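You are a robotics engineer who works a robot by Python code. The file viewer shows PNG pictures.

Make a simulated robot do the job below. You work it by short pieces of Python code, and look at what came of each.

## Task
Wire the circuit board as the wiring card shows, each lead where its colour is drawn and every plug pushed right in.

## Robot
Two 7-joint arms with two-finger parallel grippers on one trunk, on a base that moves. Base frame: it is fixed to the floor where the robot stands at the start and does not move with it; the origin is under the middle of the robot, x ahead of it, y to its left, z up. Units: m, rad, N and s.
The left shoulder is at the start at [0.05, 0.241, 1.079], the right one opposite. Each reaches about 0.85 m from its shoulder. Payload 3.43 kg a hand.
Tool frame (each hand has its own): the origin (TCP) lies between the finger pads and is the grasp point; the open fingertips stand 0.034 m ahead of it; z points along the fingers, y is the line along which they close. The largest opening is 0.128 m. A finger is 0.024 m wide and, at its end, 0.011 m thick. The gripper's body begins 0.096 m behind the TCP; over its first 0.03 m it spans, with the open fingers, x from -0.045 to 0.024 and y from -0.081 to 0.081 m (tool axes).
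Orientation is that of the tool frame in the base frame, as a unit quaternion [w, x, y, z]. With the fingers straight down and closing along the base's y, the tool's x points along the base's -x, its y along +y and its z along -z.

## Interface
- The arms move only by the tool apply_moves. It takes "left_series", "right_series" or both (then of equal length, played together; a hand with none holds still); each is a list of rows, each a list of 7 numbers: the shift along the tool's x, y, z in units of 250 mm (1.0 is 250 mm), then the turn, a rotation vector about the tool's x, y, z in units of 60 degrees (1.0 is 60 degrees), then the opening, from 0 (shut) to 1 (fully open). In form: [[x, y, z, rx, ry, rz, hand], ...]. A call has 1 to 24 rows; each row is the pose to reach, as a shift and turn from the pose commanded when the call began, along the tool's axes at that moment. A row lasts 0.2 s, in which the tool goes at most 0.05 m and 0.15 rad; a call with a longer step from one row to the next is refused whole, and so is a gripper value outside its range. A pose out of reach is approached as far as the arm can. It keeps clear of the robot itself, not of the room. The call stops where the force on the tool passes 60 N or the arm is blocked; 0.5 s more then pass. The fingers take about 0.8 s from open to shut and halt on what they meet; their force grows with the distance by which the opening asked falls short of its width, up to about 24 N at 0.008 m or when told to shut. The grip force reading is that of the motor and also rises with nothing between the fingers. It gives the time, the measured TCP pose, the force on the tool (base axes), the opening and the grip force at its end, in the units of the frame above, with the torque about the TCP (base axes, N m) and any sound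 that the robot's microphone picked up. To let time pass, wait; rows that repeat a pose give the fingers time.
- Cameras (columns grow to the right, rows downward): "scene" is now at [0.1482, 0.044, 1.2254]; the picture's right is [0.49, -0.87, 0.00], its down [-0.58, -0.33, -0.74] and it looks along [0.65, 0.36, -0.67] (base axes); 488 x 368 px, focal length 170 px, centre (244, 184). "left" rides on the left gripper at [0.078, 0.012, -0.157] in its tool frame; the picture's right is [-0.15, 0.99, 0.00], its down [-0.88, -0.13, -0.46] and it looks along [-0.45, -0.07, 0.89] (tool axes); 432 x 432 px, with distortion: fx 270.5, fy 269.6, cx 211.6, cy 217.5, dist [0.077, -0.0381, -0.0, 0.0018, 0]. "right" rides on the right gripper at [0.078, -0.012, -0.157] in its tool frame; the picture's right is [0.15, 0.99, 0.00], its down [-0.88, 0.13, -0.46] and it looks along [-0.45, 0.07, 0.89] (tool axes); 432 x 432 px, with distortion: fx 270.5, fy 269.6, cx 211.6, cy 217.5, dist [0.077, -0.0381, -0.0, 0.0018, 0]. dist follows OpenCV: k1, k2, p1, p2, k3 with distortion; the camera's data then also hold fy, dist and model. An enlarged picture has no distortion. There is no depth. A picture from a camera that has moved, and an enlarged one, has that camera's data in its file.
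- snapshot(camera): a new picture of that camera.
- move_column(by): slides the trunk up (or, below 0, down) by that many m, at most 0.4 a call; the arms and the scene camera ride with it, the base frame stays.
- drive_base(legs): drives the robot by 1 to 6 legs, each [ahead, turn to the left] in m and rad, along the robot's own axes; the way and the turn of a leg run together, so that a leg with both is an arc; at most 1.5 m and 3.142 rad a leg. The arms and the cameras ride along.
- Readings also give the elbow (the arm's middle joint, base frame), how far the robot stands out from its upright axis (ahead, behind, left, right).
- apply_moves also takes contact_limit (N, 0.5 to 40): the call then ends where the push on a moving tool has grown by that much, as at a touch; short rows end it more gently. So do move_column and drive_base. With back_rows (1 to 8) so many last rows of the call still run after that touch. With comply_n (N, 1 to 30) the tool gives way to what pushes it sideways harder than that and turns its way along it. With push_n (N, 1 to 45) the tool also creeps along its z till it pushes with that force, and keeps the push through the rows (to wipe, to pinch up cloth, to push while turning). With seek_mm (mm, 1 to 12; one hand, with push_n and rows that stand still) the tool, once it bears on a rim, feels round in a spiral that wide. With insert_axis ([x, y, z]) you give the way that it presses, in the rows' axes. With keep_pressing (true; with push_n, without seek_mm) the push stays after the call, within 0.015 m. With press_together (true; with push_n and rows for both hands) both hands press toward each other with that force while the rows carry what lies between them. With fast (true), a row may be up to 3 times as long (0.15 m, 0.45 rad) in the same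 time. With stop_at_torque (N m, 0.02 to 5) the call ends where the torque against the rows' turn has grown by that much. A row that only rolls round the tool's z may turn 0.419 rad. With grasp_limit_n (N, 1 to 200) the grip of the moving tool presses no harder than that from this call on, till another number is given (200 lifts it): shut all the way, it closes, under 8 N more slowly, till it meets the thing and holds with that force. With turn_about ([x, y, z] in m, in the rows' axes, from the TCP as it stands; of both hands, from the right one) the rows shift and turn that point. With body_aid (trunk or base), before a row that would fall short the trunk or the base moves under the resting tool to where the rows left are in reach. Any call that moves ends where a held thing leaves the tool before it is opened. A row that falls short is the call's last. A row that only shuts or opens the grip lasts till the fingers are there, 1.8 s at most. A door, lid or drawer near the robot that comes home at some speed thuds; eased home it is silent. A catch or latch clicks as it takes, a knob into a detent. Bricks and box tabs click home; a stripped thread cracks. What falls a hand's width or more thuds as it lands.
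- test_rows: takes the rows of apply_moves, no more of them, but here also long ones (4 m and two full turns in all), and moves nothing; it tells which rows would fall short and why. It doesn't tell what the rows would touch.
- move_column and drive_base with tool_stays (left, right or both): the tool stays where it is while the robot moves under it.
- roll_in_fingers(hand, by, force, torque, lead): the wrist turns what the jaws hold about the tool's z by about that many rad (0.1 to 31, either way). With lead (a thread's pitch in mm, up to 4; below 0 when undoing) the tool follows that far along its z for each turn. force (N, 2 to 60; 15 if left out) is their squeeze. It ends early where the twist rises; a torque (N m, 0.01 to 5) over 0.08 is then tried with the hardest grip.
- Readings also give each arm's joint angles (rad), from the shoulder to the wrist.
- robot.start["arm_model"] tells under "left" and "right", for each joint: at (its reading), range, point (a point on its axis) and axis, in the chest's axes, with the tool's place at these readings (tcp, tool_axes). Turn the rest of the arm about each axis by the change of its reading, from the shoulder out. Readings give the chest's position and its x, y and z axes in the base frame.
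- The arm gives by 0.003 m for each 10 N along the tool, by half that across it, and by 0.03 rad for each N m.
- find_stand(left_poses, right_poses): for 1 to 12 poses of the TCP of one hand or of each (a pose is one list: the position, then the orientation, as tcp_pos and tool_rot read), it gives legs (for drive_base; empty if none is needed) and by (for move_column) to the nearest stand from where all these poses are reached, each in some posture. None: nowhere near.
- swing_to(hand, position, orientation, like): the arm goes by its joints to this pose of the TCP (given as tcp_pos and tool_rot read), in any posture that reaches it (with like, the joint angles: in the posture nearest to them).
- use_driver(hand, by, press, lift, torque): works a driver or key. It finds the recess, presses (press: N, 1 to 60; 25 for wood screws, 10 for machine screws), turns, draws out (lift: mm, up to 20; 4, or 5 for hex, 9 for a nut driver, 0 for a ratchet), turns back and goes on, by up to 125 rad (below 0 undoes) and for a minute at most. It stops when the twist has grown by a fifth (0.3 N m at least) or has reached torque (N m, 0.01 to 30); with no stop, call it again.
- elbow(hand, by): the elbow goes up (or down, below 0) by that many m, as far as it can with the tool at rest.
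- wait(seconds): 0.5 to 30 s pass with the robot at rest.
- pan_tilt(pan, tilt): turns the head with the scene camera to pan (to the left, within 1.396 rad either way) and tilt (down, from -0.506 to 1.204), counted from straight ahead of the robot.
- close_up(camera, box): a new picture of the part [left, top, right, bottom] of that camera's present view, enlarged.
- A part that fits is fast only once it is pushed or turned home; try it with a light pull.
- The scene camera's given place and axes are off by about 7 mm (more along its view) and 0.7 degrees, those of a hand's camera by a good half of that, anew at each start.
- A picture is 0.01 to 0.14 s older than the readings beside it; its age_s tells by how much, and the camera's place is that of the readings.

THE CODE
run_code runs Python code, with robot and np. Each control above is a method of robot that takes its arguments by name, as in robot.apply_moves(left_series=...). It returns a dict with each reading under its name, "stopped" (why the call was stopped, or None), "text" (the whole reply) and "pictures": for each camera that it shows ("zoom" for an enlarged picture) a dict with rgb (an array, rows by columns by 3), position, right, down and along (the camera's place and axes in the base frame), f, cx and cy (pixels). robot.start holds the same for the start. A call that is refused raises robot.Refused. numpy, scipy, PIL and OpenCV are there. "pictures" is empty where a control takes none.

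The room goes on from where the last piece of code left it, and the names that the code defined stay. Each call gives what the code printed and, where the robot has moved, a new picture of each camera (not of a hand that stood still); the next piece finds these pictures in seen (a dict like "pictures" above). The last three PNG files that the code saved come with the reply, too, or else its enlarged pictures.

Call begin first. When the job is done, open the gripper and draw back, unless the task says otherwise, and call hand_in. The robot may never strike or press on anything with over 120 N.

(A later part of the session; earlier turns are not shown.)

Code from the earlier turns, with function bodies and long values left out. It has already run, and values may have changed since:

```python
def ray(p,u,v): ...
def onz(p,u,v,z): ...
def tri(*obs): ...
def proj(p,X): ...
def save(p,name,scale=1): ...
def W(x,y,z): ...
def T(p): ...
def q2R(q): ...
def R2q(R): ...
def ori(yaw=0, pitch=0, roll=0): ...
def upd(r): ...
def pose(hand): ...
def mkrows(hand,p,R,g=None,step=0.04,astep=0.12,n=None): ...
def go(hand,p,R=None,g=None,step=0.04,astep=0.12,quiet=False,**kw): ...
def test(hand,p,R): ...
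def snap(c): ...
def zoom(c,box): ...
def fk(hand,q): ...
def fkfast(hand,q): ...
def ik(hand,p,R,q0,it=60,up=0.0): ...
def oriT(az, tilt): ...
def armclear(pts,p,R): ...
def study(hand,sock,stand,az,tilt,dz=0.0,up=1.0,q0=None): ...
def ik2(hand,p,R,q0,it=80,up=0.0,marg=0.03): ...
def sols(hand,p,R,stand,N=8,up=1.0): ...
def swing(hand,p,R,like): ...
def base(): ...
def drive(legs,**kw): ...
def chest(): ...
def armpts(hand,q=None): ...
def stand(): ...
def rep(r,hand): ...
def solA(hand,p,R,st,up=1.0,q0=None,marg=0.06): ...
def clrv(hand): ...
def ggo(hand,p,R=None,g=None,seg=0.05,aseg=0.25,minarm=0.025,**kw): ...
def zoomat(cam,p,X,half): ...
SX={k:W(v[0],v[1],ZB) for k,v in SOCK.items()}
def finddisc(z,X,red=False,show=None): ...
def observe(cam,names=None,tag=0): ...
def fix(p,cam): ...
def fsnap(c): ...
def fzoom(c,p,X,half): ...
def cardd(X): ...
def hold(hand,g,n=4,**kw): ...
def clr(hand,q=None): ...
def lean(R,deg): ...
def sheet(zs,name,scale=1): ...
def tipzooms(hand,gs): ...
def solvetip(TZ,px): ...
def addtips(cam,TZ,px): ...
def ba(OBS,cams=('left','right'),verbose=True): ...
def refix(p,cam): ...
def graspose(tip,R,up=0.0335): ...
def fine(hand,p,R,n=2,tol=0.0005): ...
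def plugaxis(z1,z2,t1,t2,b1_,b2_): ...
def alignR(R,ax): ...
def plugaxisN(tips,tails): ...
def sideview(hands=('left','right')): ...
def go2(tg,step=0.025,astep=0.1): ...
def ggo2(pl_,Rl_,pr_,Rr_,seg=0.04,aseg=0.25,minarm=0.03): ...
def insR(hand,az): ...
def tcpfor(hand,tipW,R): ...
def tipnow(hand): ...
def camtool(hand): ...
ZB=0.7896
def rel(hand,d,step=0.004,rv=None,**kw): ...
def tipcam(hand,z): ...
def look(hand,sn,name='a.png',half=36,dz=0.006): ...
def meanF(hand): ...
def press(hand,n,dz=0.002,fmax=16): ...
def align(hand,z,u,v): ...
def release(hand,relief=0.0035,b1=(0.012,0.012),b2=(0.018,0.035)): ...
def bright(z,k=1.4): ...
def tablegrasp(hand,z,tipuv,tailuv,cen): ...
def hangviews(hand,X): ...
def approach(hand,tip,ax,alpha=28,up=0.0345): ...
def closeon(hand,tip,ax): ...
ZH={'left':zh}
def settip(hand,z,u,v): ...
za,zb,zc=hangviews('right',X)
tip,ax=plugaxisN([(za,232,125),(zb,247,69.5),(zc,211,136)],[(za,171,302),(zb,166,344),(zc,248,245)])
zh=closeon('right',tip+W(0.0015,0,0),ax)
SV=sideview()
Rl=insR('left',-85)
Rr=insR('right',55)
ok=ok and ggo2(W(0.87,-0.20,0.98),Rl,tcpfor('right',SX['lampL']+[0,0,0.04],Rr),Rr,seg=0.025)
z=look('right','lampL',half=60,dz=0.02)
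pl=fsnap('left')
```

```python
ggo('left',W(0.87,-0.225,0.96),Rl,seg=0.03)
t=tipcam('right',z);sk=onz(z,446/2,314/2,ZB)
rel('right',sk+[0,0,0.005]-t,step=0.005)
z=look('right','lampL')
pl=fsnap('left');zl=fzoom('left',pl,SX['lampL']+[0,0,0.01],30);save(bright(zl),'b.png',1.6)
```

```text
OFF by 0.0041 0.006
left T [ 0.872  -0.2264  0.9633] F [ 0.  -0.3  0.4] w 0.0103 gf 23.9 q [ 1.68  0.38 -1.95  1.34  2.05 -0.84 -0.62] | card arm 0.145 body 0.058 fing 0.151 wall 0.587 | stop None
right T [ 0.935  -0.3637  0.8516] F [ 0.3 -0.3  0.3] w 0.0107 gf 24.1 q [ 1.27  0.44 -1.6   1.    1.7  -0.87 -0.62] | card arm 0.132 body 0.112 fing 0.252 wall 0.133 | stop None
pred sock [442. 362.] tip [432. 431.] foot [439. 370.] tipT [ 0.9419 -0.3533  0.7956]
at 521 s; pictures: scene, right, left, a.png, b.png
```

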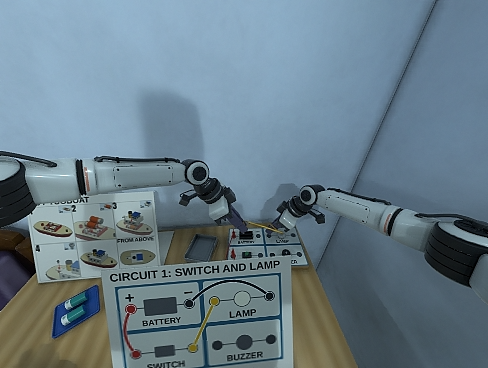

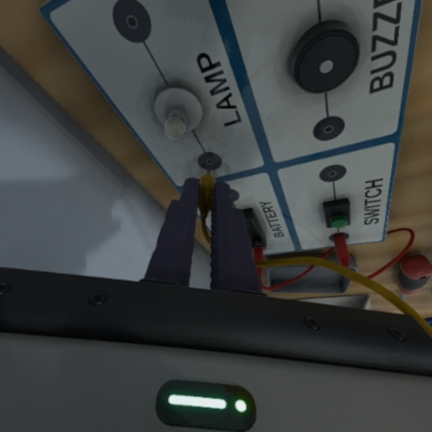

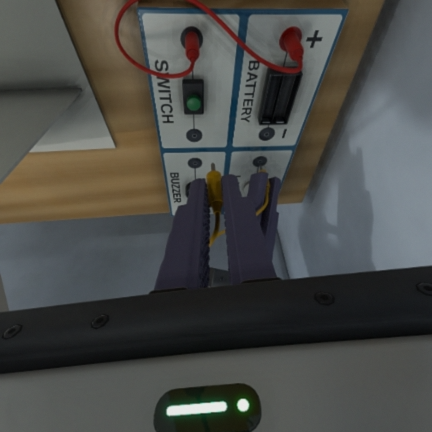

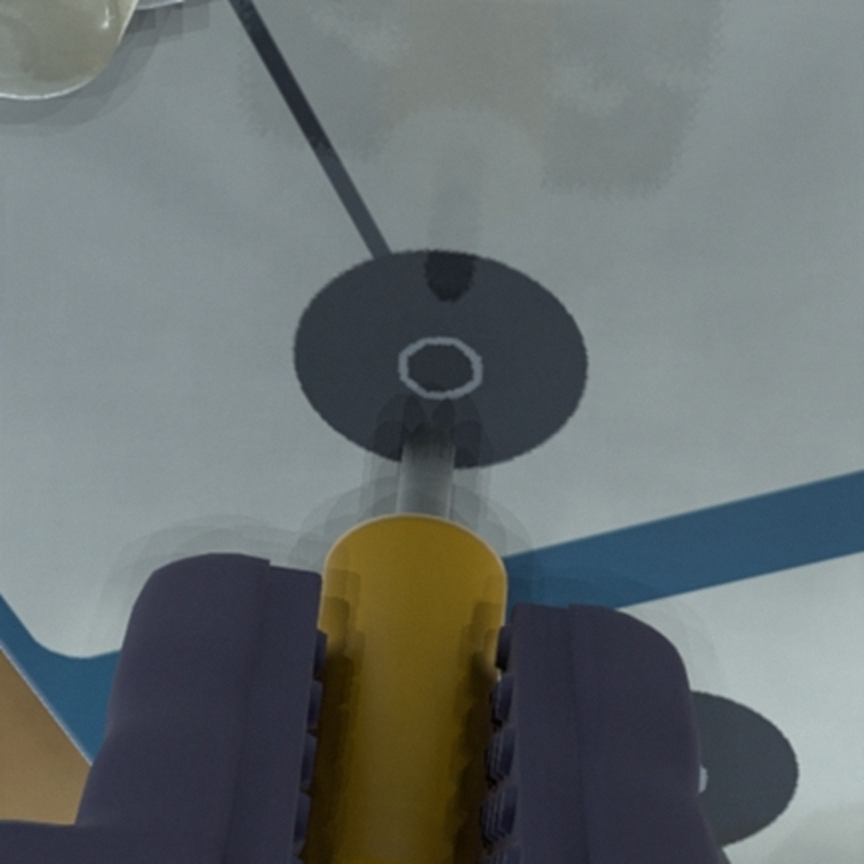

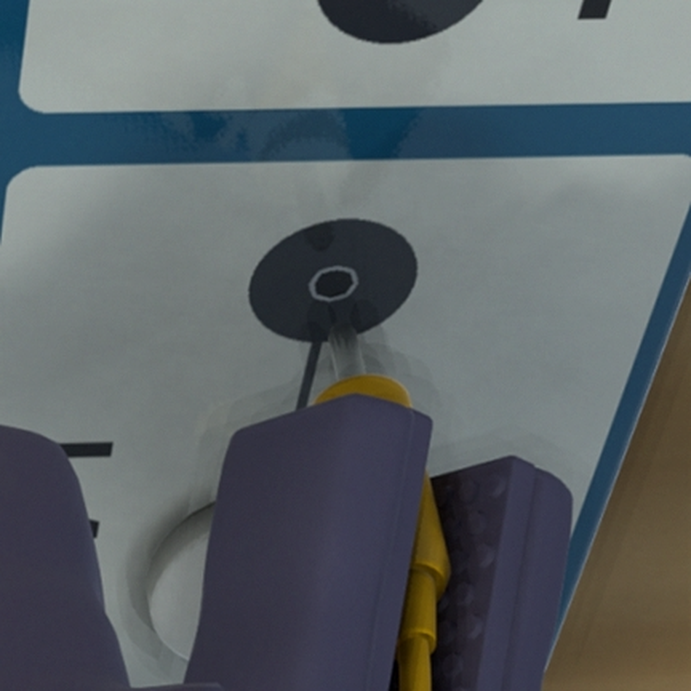

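```python
r=rel('right',[0,0,-0.010],step=0.001,contact_limit=4)
z=look('right','lampL')
if not r['stopped']:
    press('right',9,dz=0.002,fmax=11)
    z=look('right','lampL',name='b.png')
```

```text
right T [ 0.9332 -0.3636  0.8421] F [0.5 1.9 1.5] w 0.0107 gf 24.1 q [ 1.25  0.43 -1.59  0.97  1.7  -0.86 -0.64] | card arm 0.128 body 0.117 fing 0.257 wall 0.137 | stop None
pred sock [439. 362.] tip [455. 324.] foot [451. 364.] tipT [ 0.9407 -0.3532  0.7858]
tip depth 4.4 F [-0.   1.6  1.7] arm 0.128 None []
tip depth 8.5 F [1.1 2.3 2.3] arm 0.127 None []
tip depth 8.6 F [0.2 2.1 2.9] arm 0.127 None []
tip depth 9.6 F [-0.3  3.   5. ] arm 0.128 None []
tip depth 9.7 F [-1.8  1.9  6.3] arm 0.127 None []
tip depth 12.9 F [-1.4  3.   6.3] arm 0.126 None []
tip depth 16.1 F [-1.   1.4  7. ] arm 0.125 None ['heard: snap']
tip depth 16.1 F [-2.6  2.4 11.1] arm 0.125 None []
pred sock [438. 361.] tip [468. 204.] foot [447. 380.] tipT [ 0.9418 -0.3519  0.7735]
at 531 s; pictures: scene, right, a.png, b.png
```

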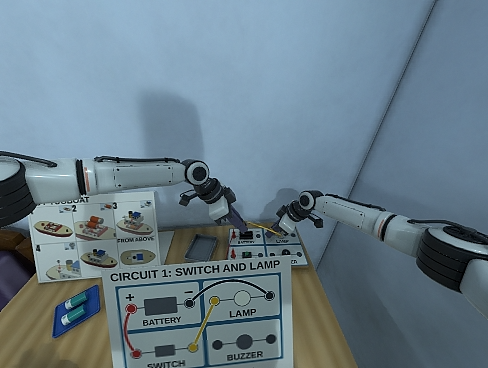

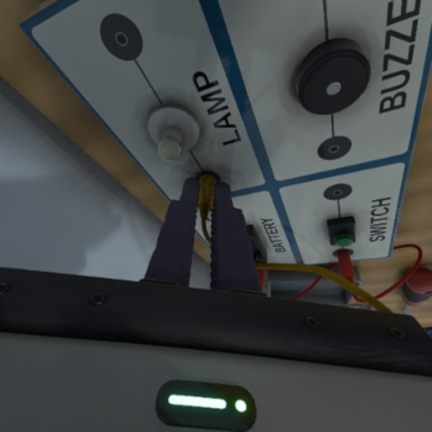

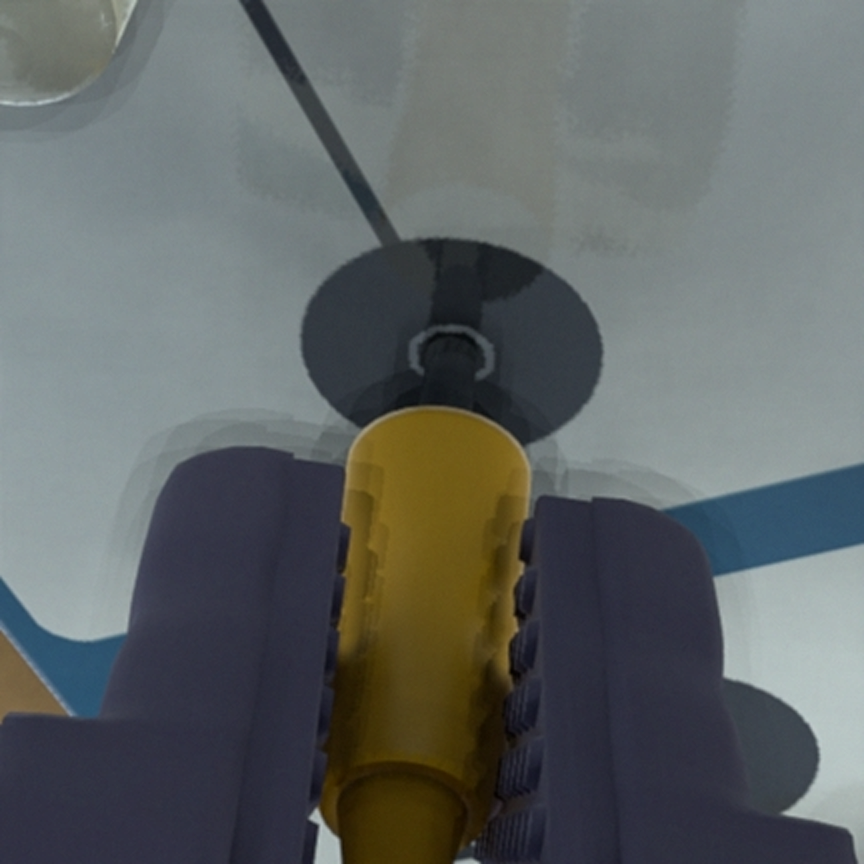

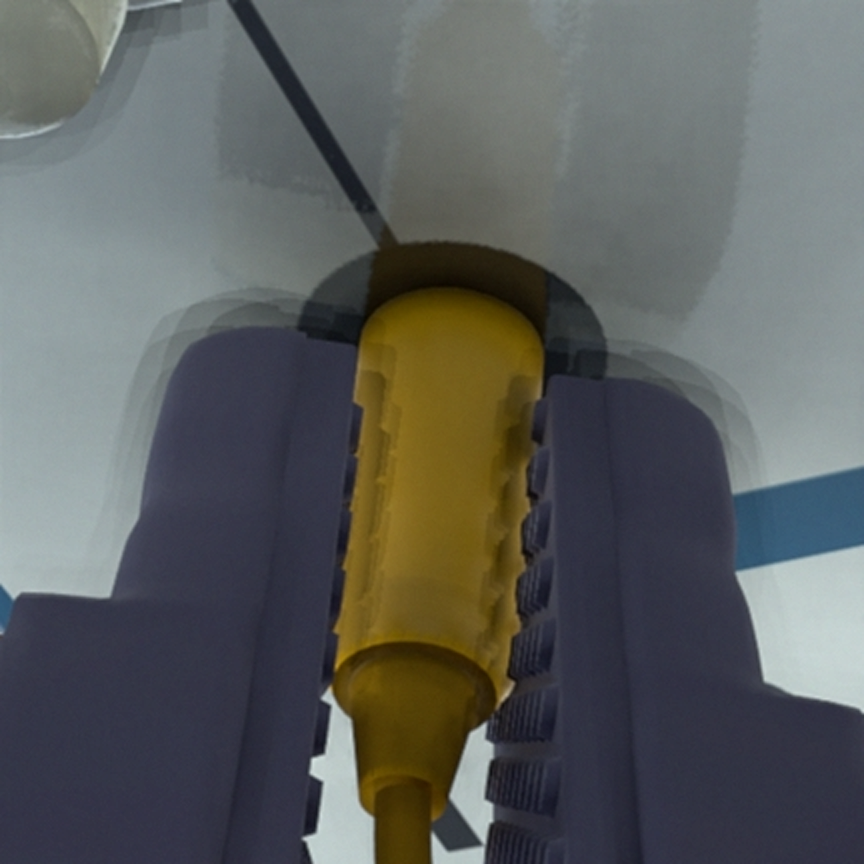

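```python
press('right',1,dz=0.001)
release('right')
ggo('right',W(0.905,-0.41,0.98),ori(55,22),seg=0.03)
ggo('right',W(0.90,-0.41,1.10),ori(65,15),seg=0.04)
r=upd(robot.elbow(hand='left',by=0.04));rep(r,'left')
ggo('left',tcpfor('left',SX['swR']+W(0,-0.04,0.09),Rl),Rl,seg=0.025)
ggo('left',tcpfor('left',SX['swR']+W(0,-0.0,0.045),Rl),Rl,seg=0.025)
z=look('left','swR',half=60,dz=0.02)
pr=fsnap('right');save(bright(fzoom('right',pr,SX['swR']+W(0.03,-0.02,0.02),70)),'b.png',1.6)
```

```text
tip depth 16.2 F [-2.3  0.7 10.4] arm 0.125 None []
right T [ 0.9352 -0.3624  0.8307] F [-1.6  1.6  4.7] w 0.0106 gf 24.2 q [ 1.22  0.41 -1.58  0.93  1.7  -0.85 -0.66] | card arm 0.125 body 0.123 fing 0.264 wall 0.141 | stop None
right T [ 0.9336 -0.362   0.834 ] F [ 0.3  0.3 -0.5] w 0.0175 gf 0.0 q [ 1.23  0.42 -1.58  0.95  1.69 -0.86 -0.64] | card arm 0.126 body 0.121 fing 0.259 wall 0.140 | stop None
right T [ 0.9277 -0.3729  0.84  ] F [0.9 0.2 0.2] w 0.0175 gf 0.1 q [ 1.24  0.46 -1.58  1.01  1.68 -0.86 -0.63] | card arm 0.134 body 0.118 fing 0.251 wall 0.125 | stop None
right T [ 0.9177 -0.3878  0.8758] F [ 0.4 -0.1 -0.6] w 0.0175 gf 0.0 q [ 1.29  0.56 -1.57  1.15  1.66 -0.91 -0.56] | card arm 0.154 body 0.108 fing 0.229 wall 0.099 | stop None
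right T [ 0.9058 -0.4086  0.9807] F [ 0.2 -0.6  0.4] w 0.0175 gf 0.0 q [ 1.51  0.63 -1.57  1.27  1.7  -1.17 -0.46] | card arm 0.213 body 0.110 fing 0.190 wall 0.081 | stop None
right T [ 0.8988 -0.4101  1.1004] F [-0.   0.7  0.3] w 0.0175 gf 0.1 q [ 1.74  0.52 -1.54  1.12  1.8  -1.52 -0.62] | card arm 0.285 body 0.191 fing 0.187 wall 0.110 | stop None
left T [ 0.8713 -0.2257  0.964 ] F [ 0.9 -0.3  0.6] w 0.0103 gf 23.6 q [ 1.83  0.3  -2.2   1.34  2.33 -0.72 -0.74] | card arm 0.157 body 0.059 fing 0.150 wall 0.582 | stop None
left T [ 0.8536 -0.3304  0.9351] F [0.3 0.4 0. ] w 0.0103 gf 23.5 q [ 1.7   0.03 -2.13  1.14  2.25 -0.7  -0.59] | card arm 0.125 body 0.046 fing 0.142 wall 0.481 | stop None
left T [ 0.8549 -0.2907  0.8917] F [-0.7  0.4  0.5] w 0.0103 gf 23.9 q [ 1.64  0.12 -2.17  1.19  2.22 -0.62 -0.64] | card arm 0.097 body 0.040 fing 0.164 wall 0.520 | stop None
pred sock [421. 317.] tip [445. 600.] foot [422. 338.] tipT [ 0.8549 -0.3037  0.8356]
at 554 s; pictures: scene, right, left, a.png, b.png
```

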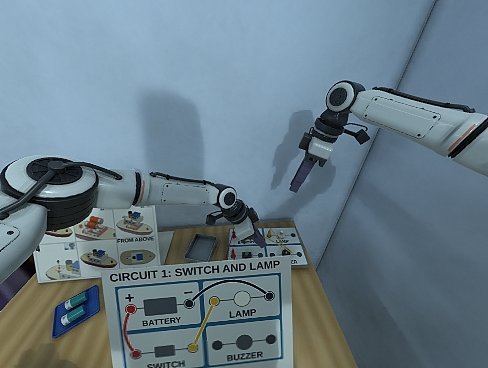

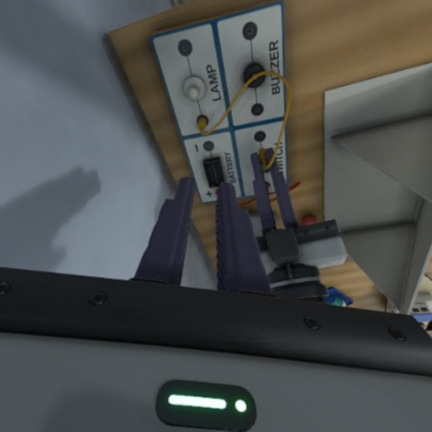

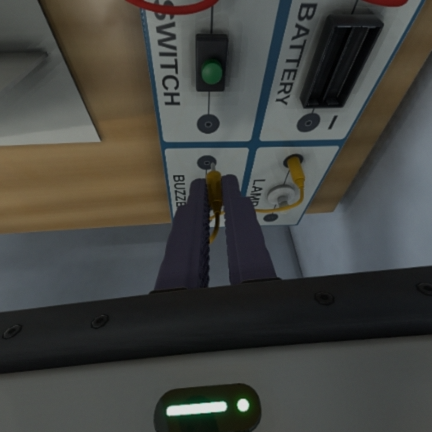

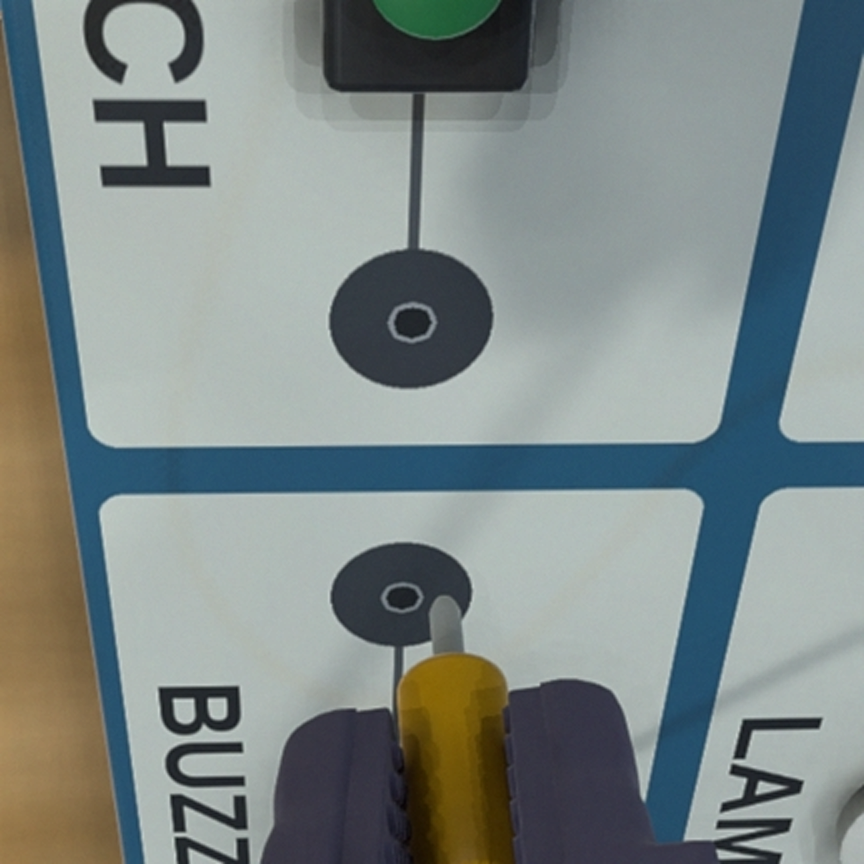

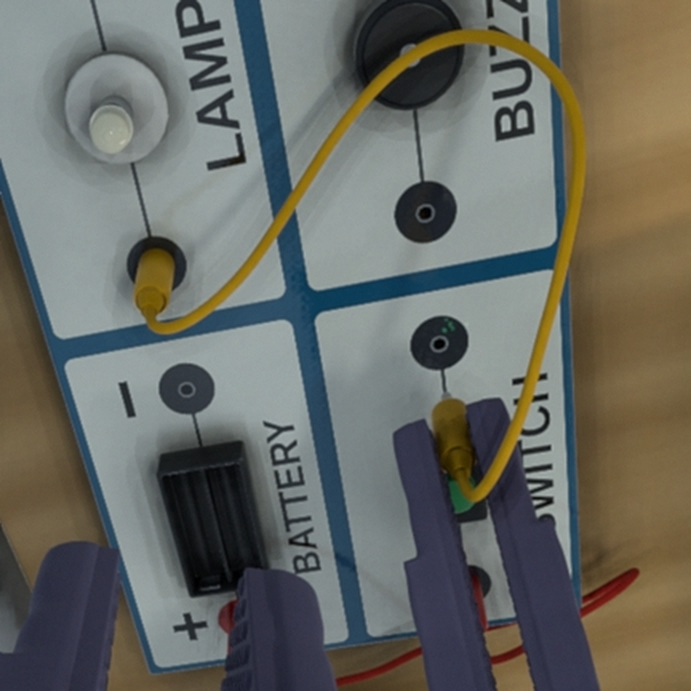

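```python
t=tipcam('left',z);sk=onz(z,412/2,322/2,ZB)
rel('left',sk+[0,0,0.005]-t,step=0.005)
z=look('left','swR')
pr=fsnap('right');zl=fzoom('right',pr,SX['swR']+[0,0,0.01],24);save(bright(zl),'b.png',1.6)
```

```text
left T [ 0.8533 -0.2902  0.8504] F [0.3 0.1 0.6] w 0.0103 gf 24.1 q [ 1.55  0.1  -2.19  1.13  2.21 -0.59 -0.68] | card arm 0.070 body 0.046 fing 0.183 wall 0.522 | stop None
pred sock [424. 371.] tip [454. 432.] foot [450. 388.] tipT [ 0.8567 -0.3023  0.7938]
at 556 s; pictures: scene, left, a.png, b.png
```

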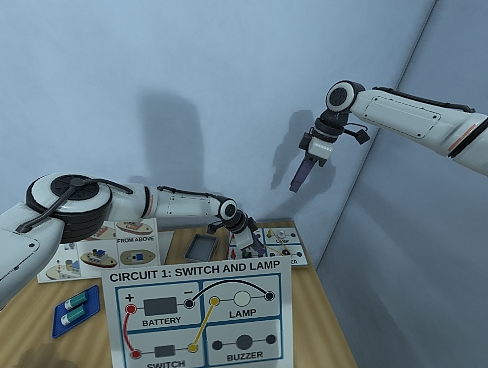

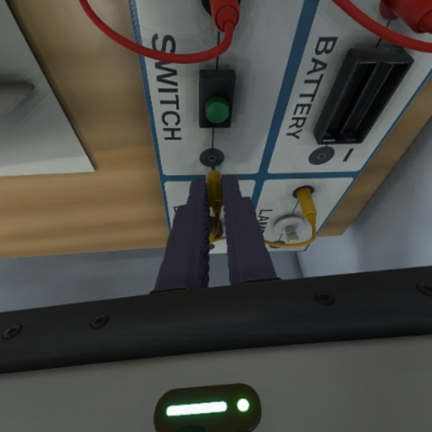

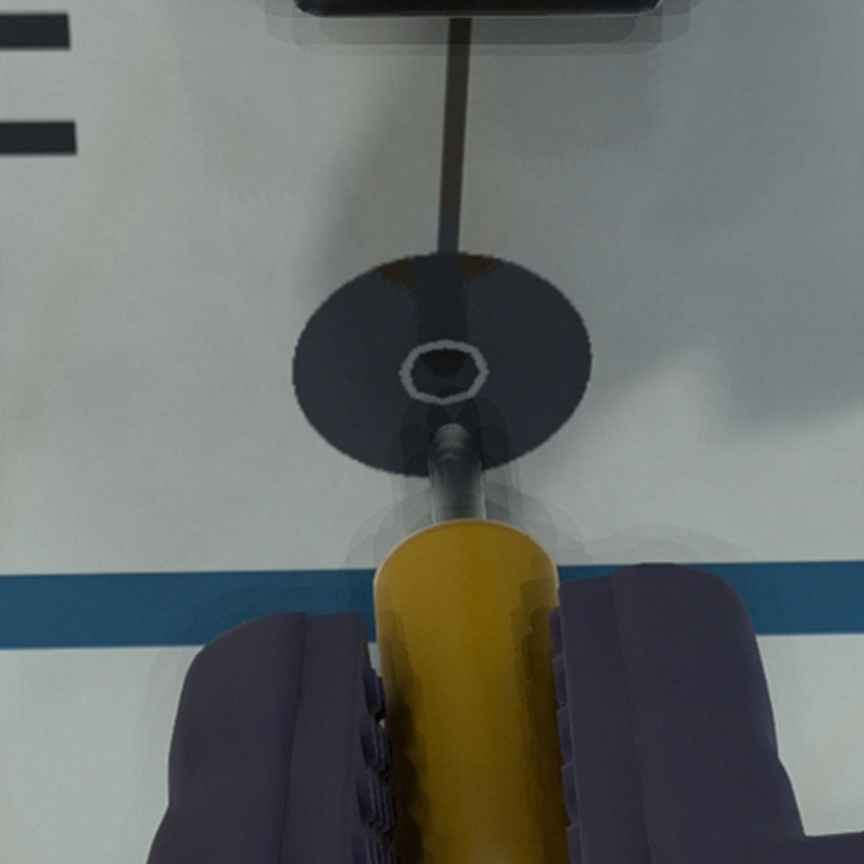

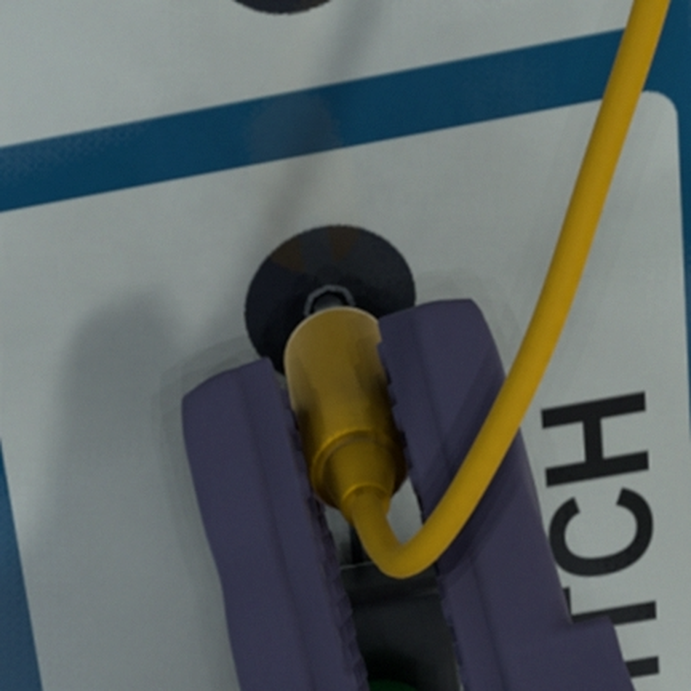

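```python
def corr(hand,z,hole,foot):
    d=onz(z,hole[0]/2,hole[1]/2,ZB)-onz(z,foot[0]/2,foot[1]/2,ZB);print(T(d)*1000);rel(hand,d,step=0.001)
corr('left',z,(443,372),(448.5,398))
z=look('left','swR')
```

```text
[-0.2868  2.4017  0.    ]
left T [ 0.8544 -0.2871  0.8503] F [-0.3 -0.9 -0.2] w 0.0103 gf 23.9 q [ 1.55  0.1  -2.19  1.13  2.21 -0.58 -0.68] | card arm 0.070 body 0.047 fing 0.184 wall 0.524 | stop None
pred sock [421. 371.] tip [441. 408.] foot [437. 357.] tipT [ 0.8561 -0.2994  0.7945]
at 557 s; pictures: scene, a.png
```

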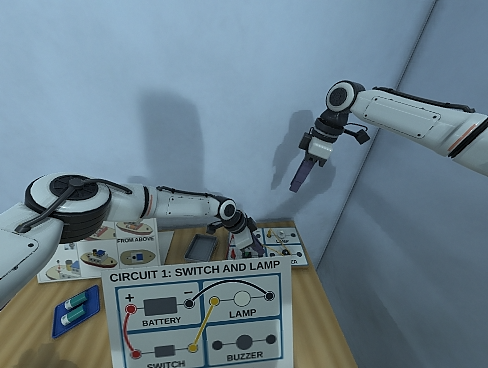

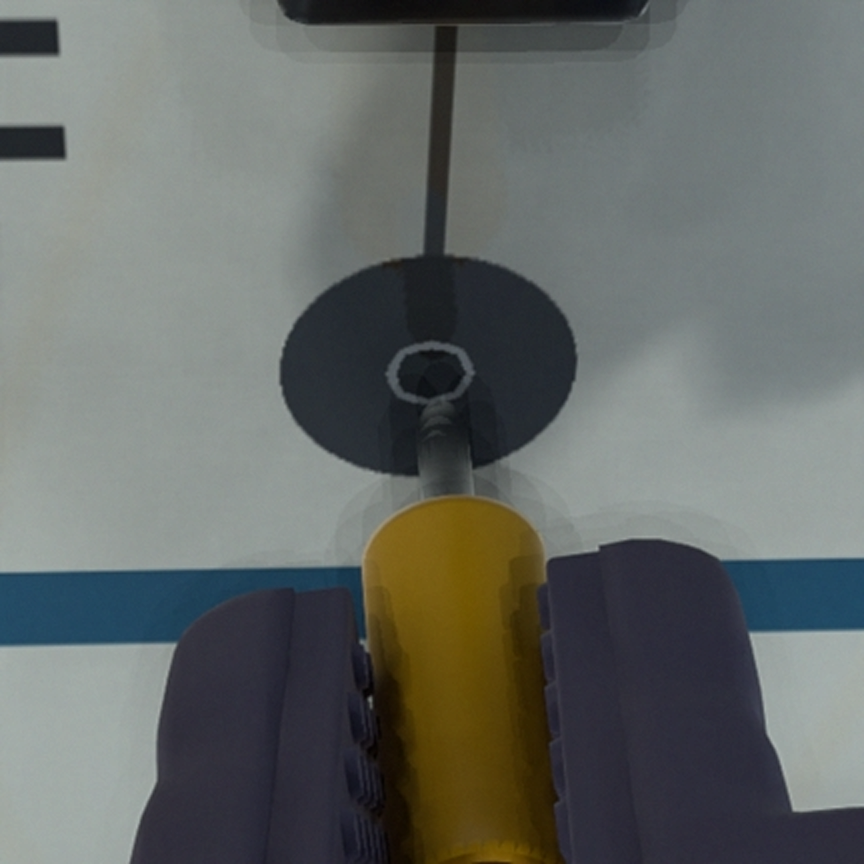

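```python
corr('left',z,(430,373),(436,374))
r=rel('left',[0,0,-0.007],step=0.001,contact_limit=4)
z=look('left','swR')
if not r['stopped']:
    press('left',9,dz=0.002,fmax=11)
    z=look('left','swR',name='b.png')
```

```text
[-0.4057  0.1327  0.    ]
left T [ 0.8542 -0.2871  0.8503] F [ 0.6  0.3 -0.6] w 0.0103 gf 23.7 q [ 1.55  0.1  -2.19  1.13  2.21 -0.58 -0.68] | card arm 0.071 body 0.047 fing 0.184 wall 0.524 | stop None
left T [ 0.8532 -0.2869  0.8438] F [0.1 1.3 2.2] w 0.0103 gf 24.0 q [ 1.53  0.1  -2.19  1.12  2.2  -0.58 -0.69] | card arm 0.066 body 0.048 fing 0.186 wall 0.524 | stop None
pred sock [426. 359.] tip [429. 336.] foot [431. 350.] tipT [ 0.8553 -0.2997  0.7883]
tip depth 2.5 F [ 1.1 -0.1  2.5] arm 0.065 None []
tip depth 5.7 F [2.8 1.  1.6] arm 0.063 None []
tip depth 6.7 F [-0.4  0.9  4.1] arm 0.063 None []
tip depth 7.3 F [-0.9  1.3  6.6] arm 0.062 None []
tip depth 8.3 F [-0.3  2.5  8.4] arm 0.060 None []
tip depth 11.0 F [0.8 1.7 5.3] arm 0.058 None ['heard: snap']
tip depth 12.4 F [0.3 1.7 6.7] arm 0.057 None []
tip depth 12.4 F [-0.7  3.7  9.5] arm 0.058 None []
tip depth 12.4 F [-0.   3.7 14. ] arm 0.057 None []
pred sock [428. 359.] tip [417. 217.] foot [430. 352.] tipT [ 0.8551 -0.2999  0.7772]
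at 568 s; pictures: scene, left, a.png, b.png
```

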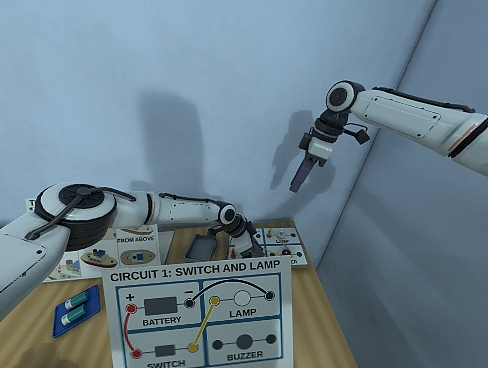

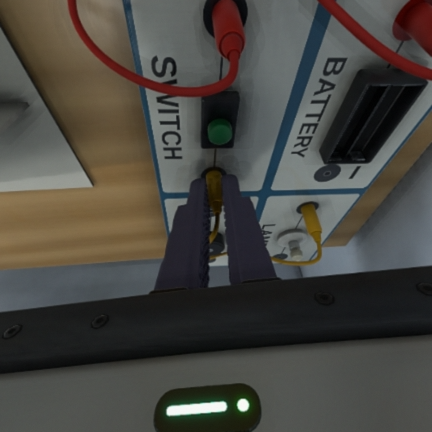

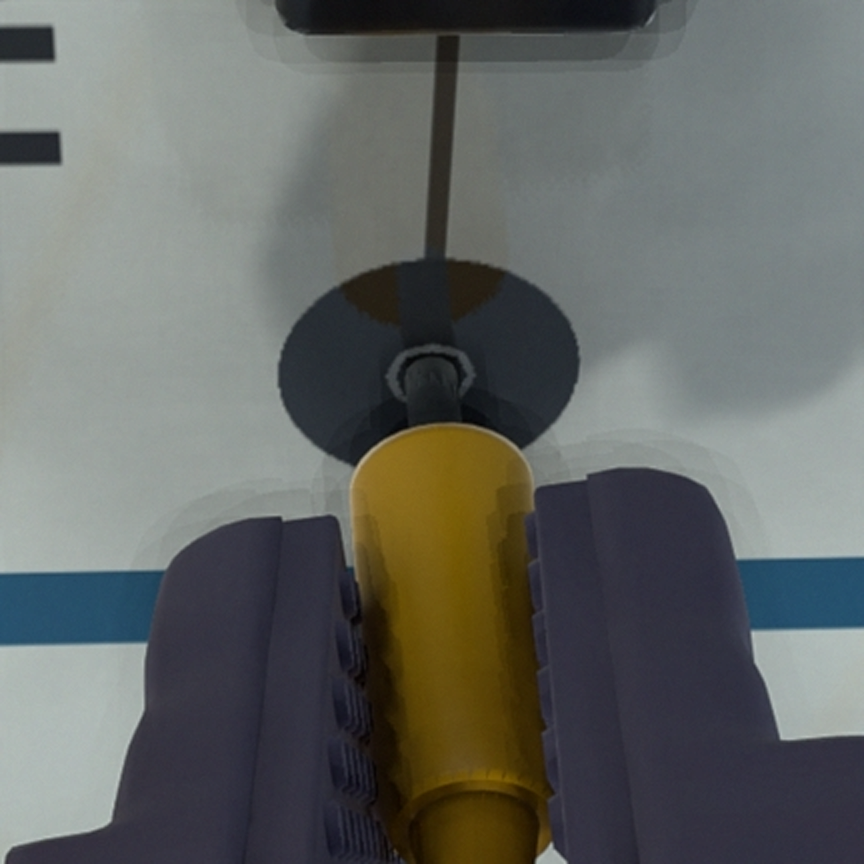

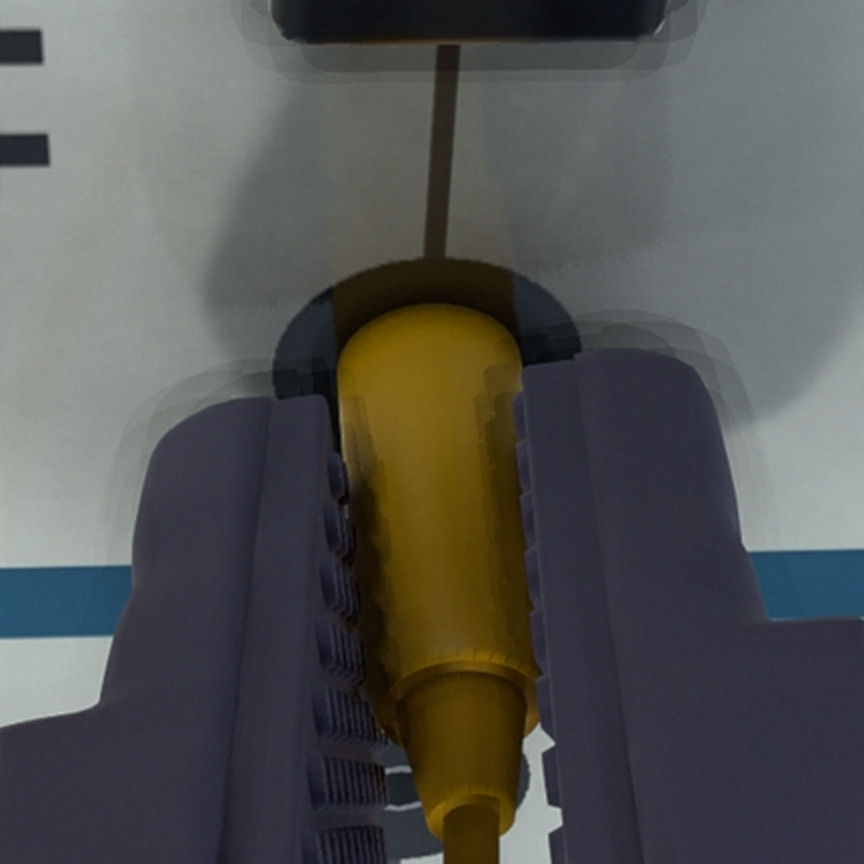

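```python
release('left',relief=0.0045)
ok=ggo('left',W(0.87,-0.22,0.98),ori(-80,25),seg=0.03)
pr=fsnap('right');save(bright(fzoom('right',pr,SX['swR']+W(0.04,0.0,0.02),85)),'b.png',2)
ok=ok and ggo('left',W(0.86,-0.12,1.2),ori(-65,20))
ok=ok and ggo('left',W(0.76,0.06,1.22),ori(-60,15))
ok=ok and ggo('right',W(0.88,-0.38,1.21),ori(35,28))
if ok:
    drive([[0,np.radians(5.8)]]);drive([[-0.135,0]]);print(stand())
```

```text
left T [ 0.8543 -0.2872  0.8337] F [0.8 2.  4.8] w 0.0103 gf 24.0 q [ 1.5   0.1  -2.17  1.09  2.19 -0.58 -0.7 ] | card arm 0.058 body 0.052 fing 0.190 wall 0.525 | stop None
left T [ 0.8537 -0.2871  0.8371] F [-0.   0.6  0.6] w 0.0174 gf 0.1 q [ 1.51  0.1  -2.18  1.11  2.18 -0.58 -0.69] | card arm 0.061 body 0.050 fing 0.185 wall 0.524 | stop None
left T [ 0.8529 -0.2741  0.8407] F [ 0.2  0.6 -1. ] w 0.0174 gf 0.0 q [ 1.53  0.14 -2.18  1.16  2.17 -0.57 -0.68] | card arm 0.064 body 0.049 fing 0.184 wall 0.536 | stop None
left T [ 0.8508 -0.258   0.8773] F [ 0.8  0.4 -0.2] w 0.0174 gf 0.0 q [ 1.64  0.21 -2.2   1.28  2.18 -0.58 -0.65] | card arm 0.086 body 0.042 fing 0.166 wall 0.554 | stop None
left T [ 0.8709 -0.2197  0.9809] F [0.3 0.8 0.1] w 0.0174 gf 0.1 q [ 1.87  0.31 -2.18  1.39  2.22 -0.75 -0.54] | card arm 0.168 body 0.058 fing 0.141 wall 0.580 | stop None
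left T [ 0.859  -0.1194  1.1995] F [0.1 0.1 0.1] w 0.0174 gf 0.1 q [ 2.32  0.52 -2.1   1.46  2.3  -1.22 -0.29] | card arm 0.301 body 0.252 fing 0.188 wall 0.655 | stop None
left T [0.7595 0.0609 1.2208] F [ 0.2  0.5 -0.1] w 0.0174 gf 0.0 q [ 2.53  1.08 -2.06  1.82  2.14 -1.59 -0.24] | card arm 0.314 body 0.276 fing 0.157 wall 0.814 | stop None
right T [ 0.8788 -0.381   1.2087] F [ 0.4 -0.1  0.3] w 0.0175 gf 0.0 q [ 1.91  0.65 -1.48  1.45  1.75 -1.4   0.13] | card arm 0.342 body 0.256 fing 0.219 wall 0.078 | stop None
base (np.float64(0.3198), np.float64(-0.183), np.float64(-0.01), 1.2324) None []
base (np.float64(0.1852), np.float64(-0.1782), np.float64(-0.12), 1.2322) None []
(np.float64(0.18366057742699687), np.float64(-0.1803446486569039), np.float64(-0.0900409379607594), np.float64(1.2322))
at 592 s; pictures: scene, right, left, b.png
```

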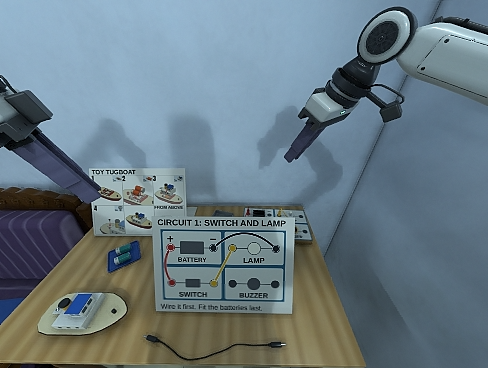

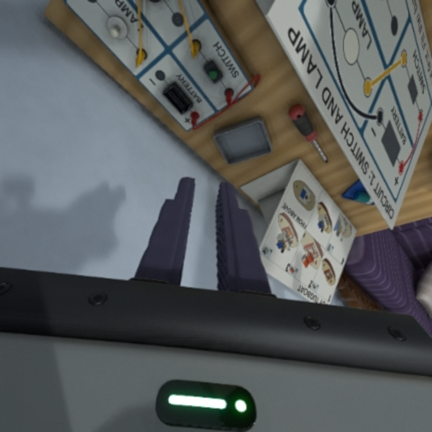

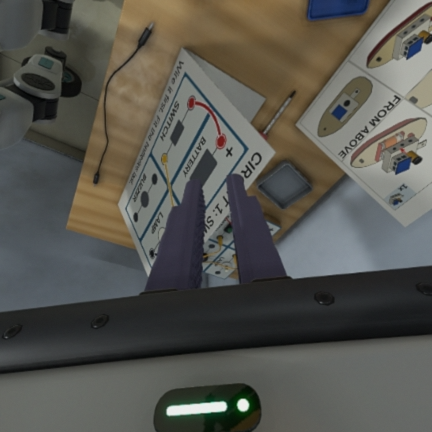

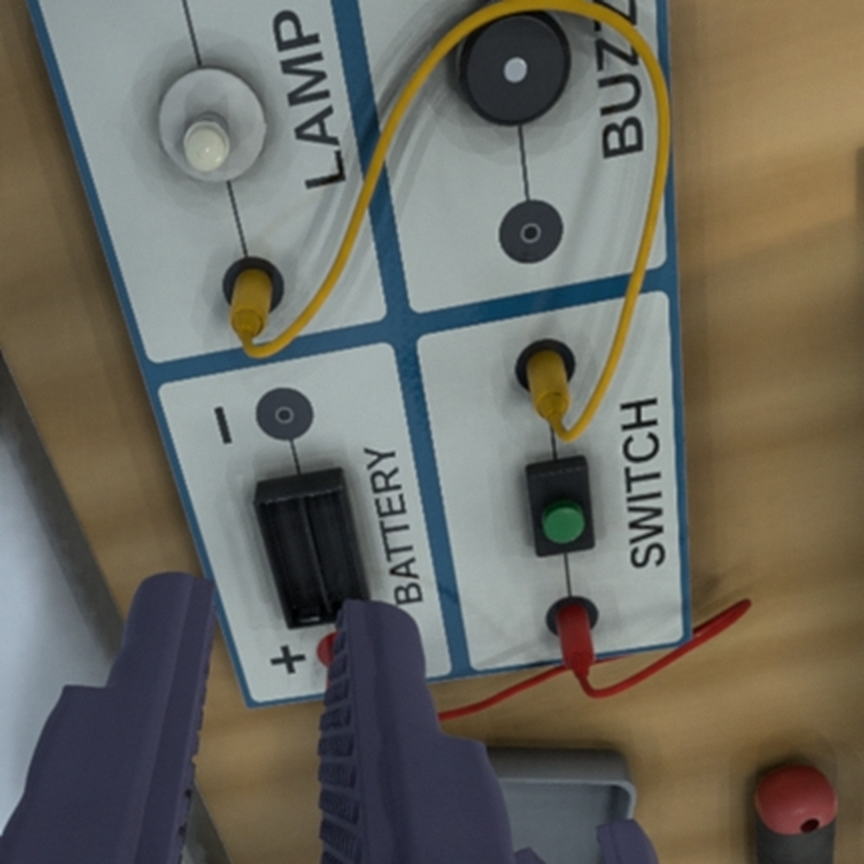

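```python
X=onz(fix(seen['left'],'left'),145,37,0.766);print(T(X))
ok=ggo('left',W(0.52,0.09,1.1),ori(-70,0),g=0.25)
ok=ok and ggo('left',W(0.48,0.08,0.87),ori(-105,0),seg=0.04)
pb=fsnap('left');zb=fzoom('left',pb,X,45);save(bright(zb),'a.png',1.5)
```

```text
[0.4957 0.0726 0.766 ]
left T [0.522  0.0905 1.1005] F [ 1.2  0.4 -0.3] w 0.0317 gf 0.1 q [ 2.41  1.12 -2.14  2.22  1.97 -1.54 -0.23] | card arm 0.308 body 0.183 fing 0.154 wall 0.791 | stop None
left T [0.48   0.0801 0.8711] F [ 0.  -0.4  0.5] w 0.0317 gf 0.1 q [ 1.68  1.14 -2.19  2.35  1.23 -1.18 -0.58] | card arm 0.187 body 0.078 fing 0.080 wall 0.779 | stop None
at 601 s; pictures: scene, left, a.png
```

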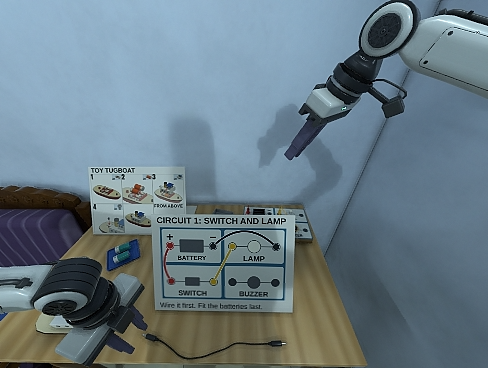

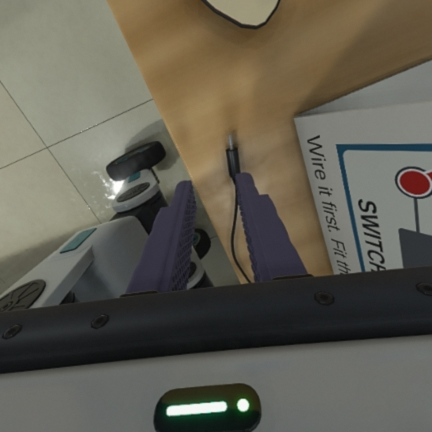

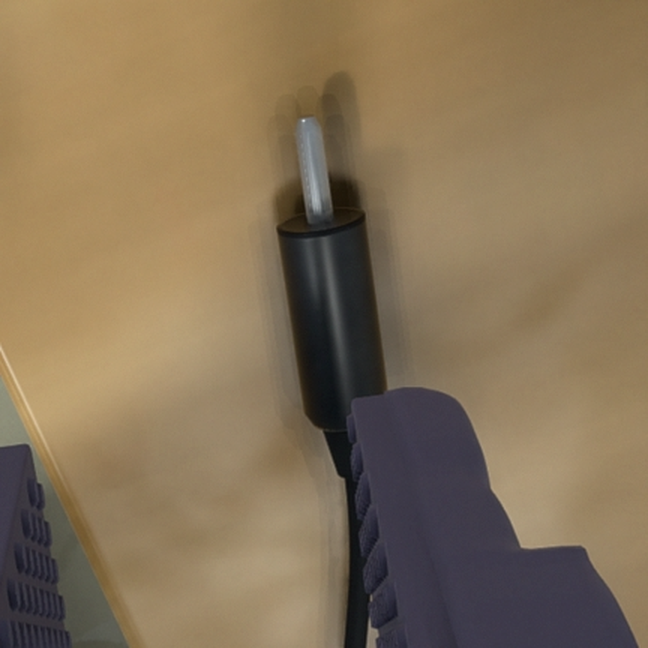

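```python
def tablegrasp(hand,z,tipuv,tailuv,cen):
    a=T(onz(z,*tipuv,0.766));b=T(onz(z,*tailuv,0.766));c_=T(onz(z,*cen,0.767));d=a-b
    yaw=np.degrees(np.arctan2(-d[1],-d[0]));print('centre',c_,'yaw',yaw,'L',np.linalg.norm(d))
    return c_,ori(yaw,0)
c_,Rg=tablegrasp('left',zb,(307/1.5,118/1.5),(352/1.5,476/1.5),(333/1.5,322/1.5))
ok=ggo('left',W(c_[0],c_[1],0.815),Rg,seg=0.025)
if ok:
    r=go('left',W(c_[0],c_[1],0.790),Rg,step=0.003,contact_limit=3)
    rel('left',[0,0,0.0005],step=0.002)
pb=fsnap('left');zb=fzoom('left',pb,W(c_[0],c_[1],0.766),45);save(bright(zb),'a.png',1.5)
```

```text
centre [0.4965 0.0722 0.767 ] yaw -104.44774772838312 L 0.05037057343104152
left T [0.4963 0.073  0.8139] F [-0.1  0.3  0.6] w 0.0317 gf 0.0 q [ 1.5   1.04 -2.16  2.21  1.12 -1.09 -0.53] | card arm 0.146 body 0.036 fing 0.037 wall 0.772 | stop None
left T [0.4967 0.073  0.7952] F [0.3 0.  1.2] w 0.0318 gf 0.0 q [ 1.45  1.01 -2.17  2.16  1.08 -1.05 -0.52] | card arm 0.134 body 0.025 fing 0.034 wall 0.771 | stop stopped in row 8 (left hand): the force on the tool changed by as much as was asked; the commanded pose now lies on the row's line, as far along as the tool got
  OFF by 0.0053 0.002
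left T [0.4967 0.073  0.7952] F [-0.1  0.1  0.3] w 0.0317 gf 0.0 q [ 1.45  1.01 -2.17  2.16  1.08 -1.05 -0.52] | card arm 0.134 body 0.024 fing 0.034 wall 0.771 | stop None
at 607 s; pictures: scene, left, a.png
```

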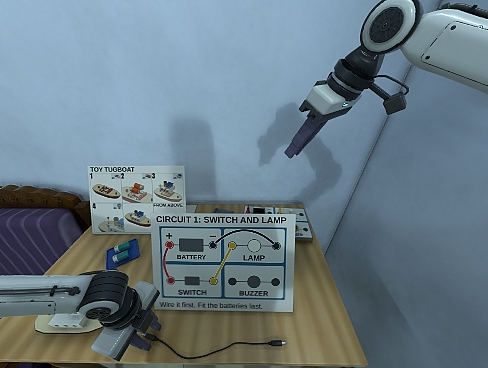

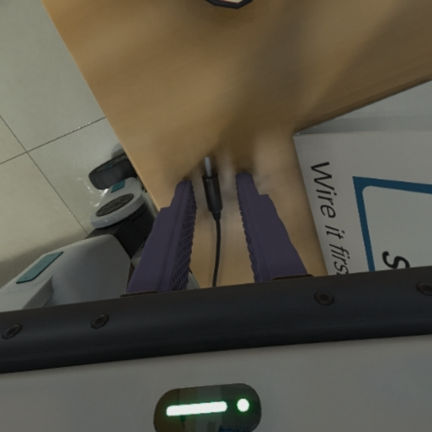

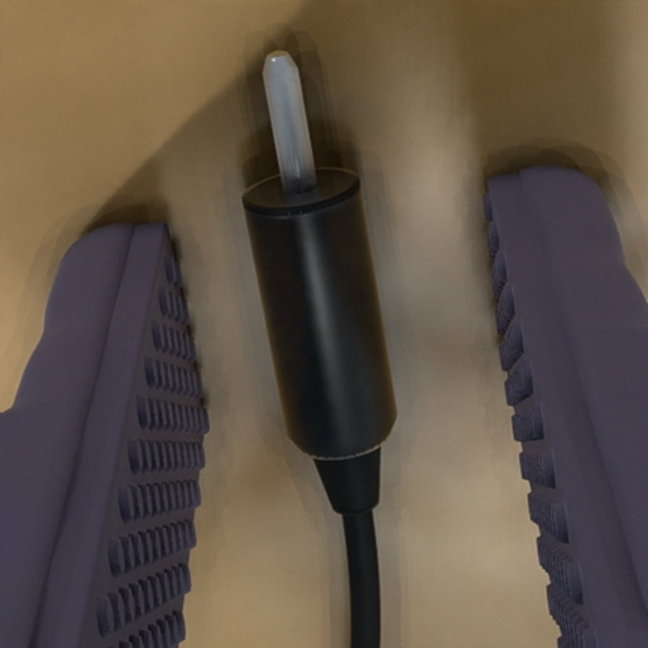

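```python
hold('left',0.13,3);r=hold('left',0.0,5)
assert 0.008<r['left_width']<0.0125
ok=ggo('left',W(0.50,0.06,0.86),Rg,seg=0.03)
ok=ok and ggo('left',W(0.51,-0.03,0.98),ori(-95,0))
ok=ok and ggo('left',W(0.52,-0.10,1.12),lean(ori(-95,0),5))
ok=ok and ggo('left',W(0.51,-0.05,1.30),lean(ori(-95,0),15))
ok=ok and ggo('right',W(0.70,-0.26,1.16),ori(55,28),seg=0.03)
ok=ok and ggo('right',W(0.56,-0.22,1.08),ori(70,25),seg=0.03)
ok=ok and ggo('right',W(0.52,-0.20,1.02),ori(85,25),seg=0.03,g=0.4)
upd(robot.wait(seconds=3))
```

```text
left T [0.4974 0.0724 0.7959] F [ 0.6  0.4 -0.1] w 0.0167 gf 0.1 q [ 1.46  1.01 -2.16  2.16  1.09 -1.05 -0.53] | card arm 0.134 body 0.025 fing 0.039 wall 0.771 | stop None
left T [0.4974 0.0724 0.7959] F [ 0.4 -0.1 -0.1] w 0.01 gf 24.3 q [ 1.45  1.01 -2.16  2.16  1.09 -1.05 -0.53] | card arm 0.134 body 0.025 fing 0.043 wall 0.771 | stop None
left T [0.5013 0.0602 0.8591] F [ 0.9 -0.2  0.1] w 0.01 gf 23.6 q [ 1.58  1.05 -2.08  2.27  1.24 -1.19 -0.54] | card arm 0.162 body 0.053 fing 0.064 wall 0.759 | stop None
left T [ 0.5116 -0.03    0.9798] F [-0.2  0.6 -0.2] w 0.0099 gf 24.2 q [ 1.77  0.77 -1.83  2.28  1.6  -1.39 -0.17] | card arm 0.221 body 0.105 fing 0.115 wall 0.668 | stop None
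left T [ 0.5201 -0.1     1.12  ] F [-0.1  0.8 -0.2] w 0.0099 gf 23.8 q [ 2.04  0.54 -1.58  2.11  1.95 -1.56 -0.09] | card arm 0.336 body 0.216 fing 0.173 wall 0.601 | stop None
left T [ 0.5108 -0.0505  1.2996] F [-1.1  0.1 -0.4] w 0.0099 gf 23.2 q [ 2.39  0.64 -1.41  1.91  2.18 -1.85 -0.26] | card arm 0.431 body 0.406 fing 0.295 wall 0.651 | stop None
right T [ 0.7013 -0.2593  1.1593] F [0.1 0.1 0.1] w 0.0175 gf 0.0 q [ 1.83  0.66 -1.46  1.7   1.76 -1.32  0.11] | card arm 0.293 body 0.205 fing 0.094 wall 0.102 | stop None
right T [ 0.5592 -0.2221  1.0797] F [-1.  -1.  -0.1] w 0.0175 gf 0.0 q [ 1.74  0.72 -1.52  2.18  1.66 -1.21  0.27] | card arm 0.271 body 0.147 fing 0.117 wall 0.089 | stop None
right T [ 0.519  -0.2003  1.0196] F [-0.4  0.6  1. ] w 0.0518 gf 0.0 q [ 1.62  0.67 -1.61  2.24  1.56 -1.11  0.09] | card arm 0.235 body 0.116 fing 0.110 wall 0.101 | stop None
at 640 s; pictures: scene, right, left
```

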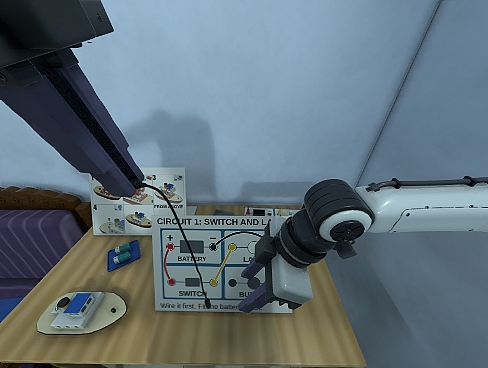

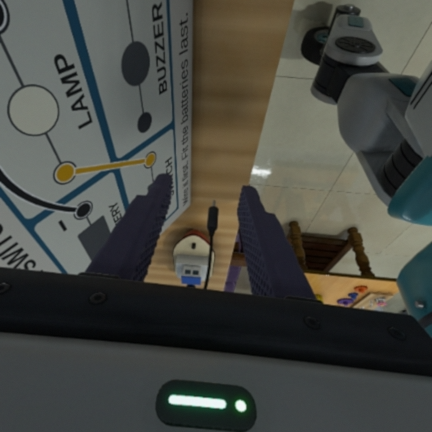

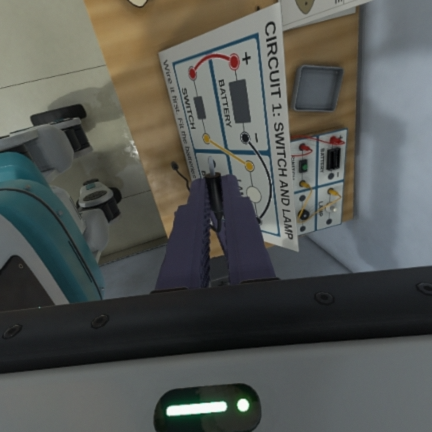

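```python
X,e=tri((fix(seen['right'],'right'),213,217),(fix(seen['left'],'left'),174,165));print(T(X),e)
za,zb,zc=hangviews('right',X)
sheet([bright(za,1.8),bright(zb,1.8),bright(zc,1.8)],'a.png')
```

```text
[ 0.5116 -0.1038  0.9458] [0.0002, 0.0002]
right T [ 0.5109 -0.1775  1.0309] F [-0.5 -0.6 -0.4] w 0.0518 gf 0.1 q [ 1.65  0.57 -1.58  2.2   1.6  -1.14  0.1 ] | card arm 0.246 body 0.126 fing 0.123 wall 0.126 | stop None
right T [ 0.5126 -0.1793  0.9548] F [ 0.  -0.4 -0.7] w 0.0518 gf 0.1 q [ 1.41  0.72 -1.7   2.23  1.34 -0.85 -0.01] | card arm 0.183 body 0.080 fing 0.085 wall 0.089 | stop None
at 645 s; pictures: scene, right, a.png
```

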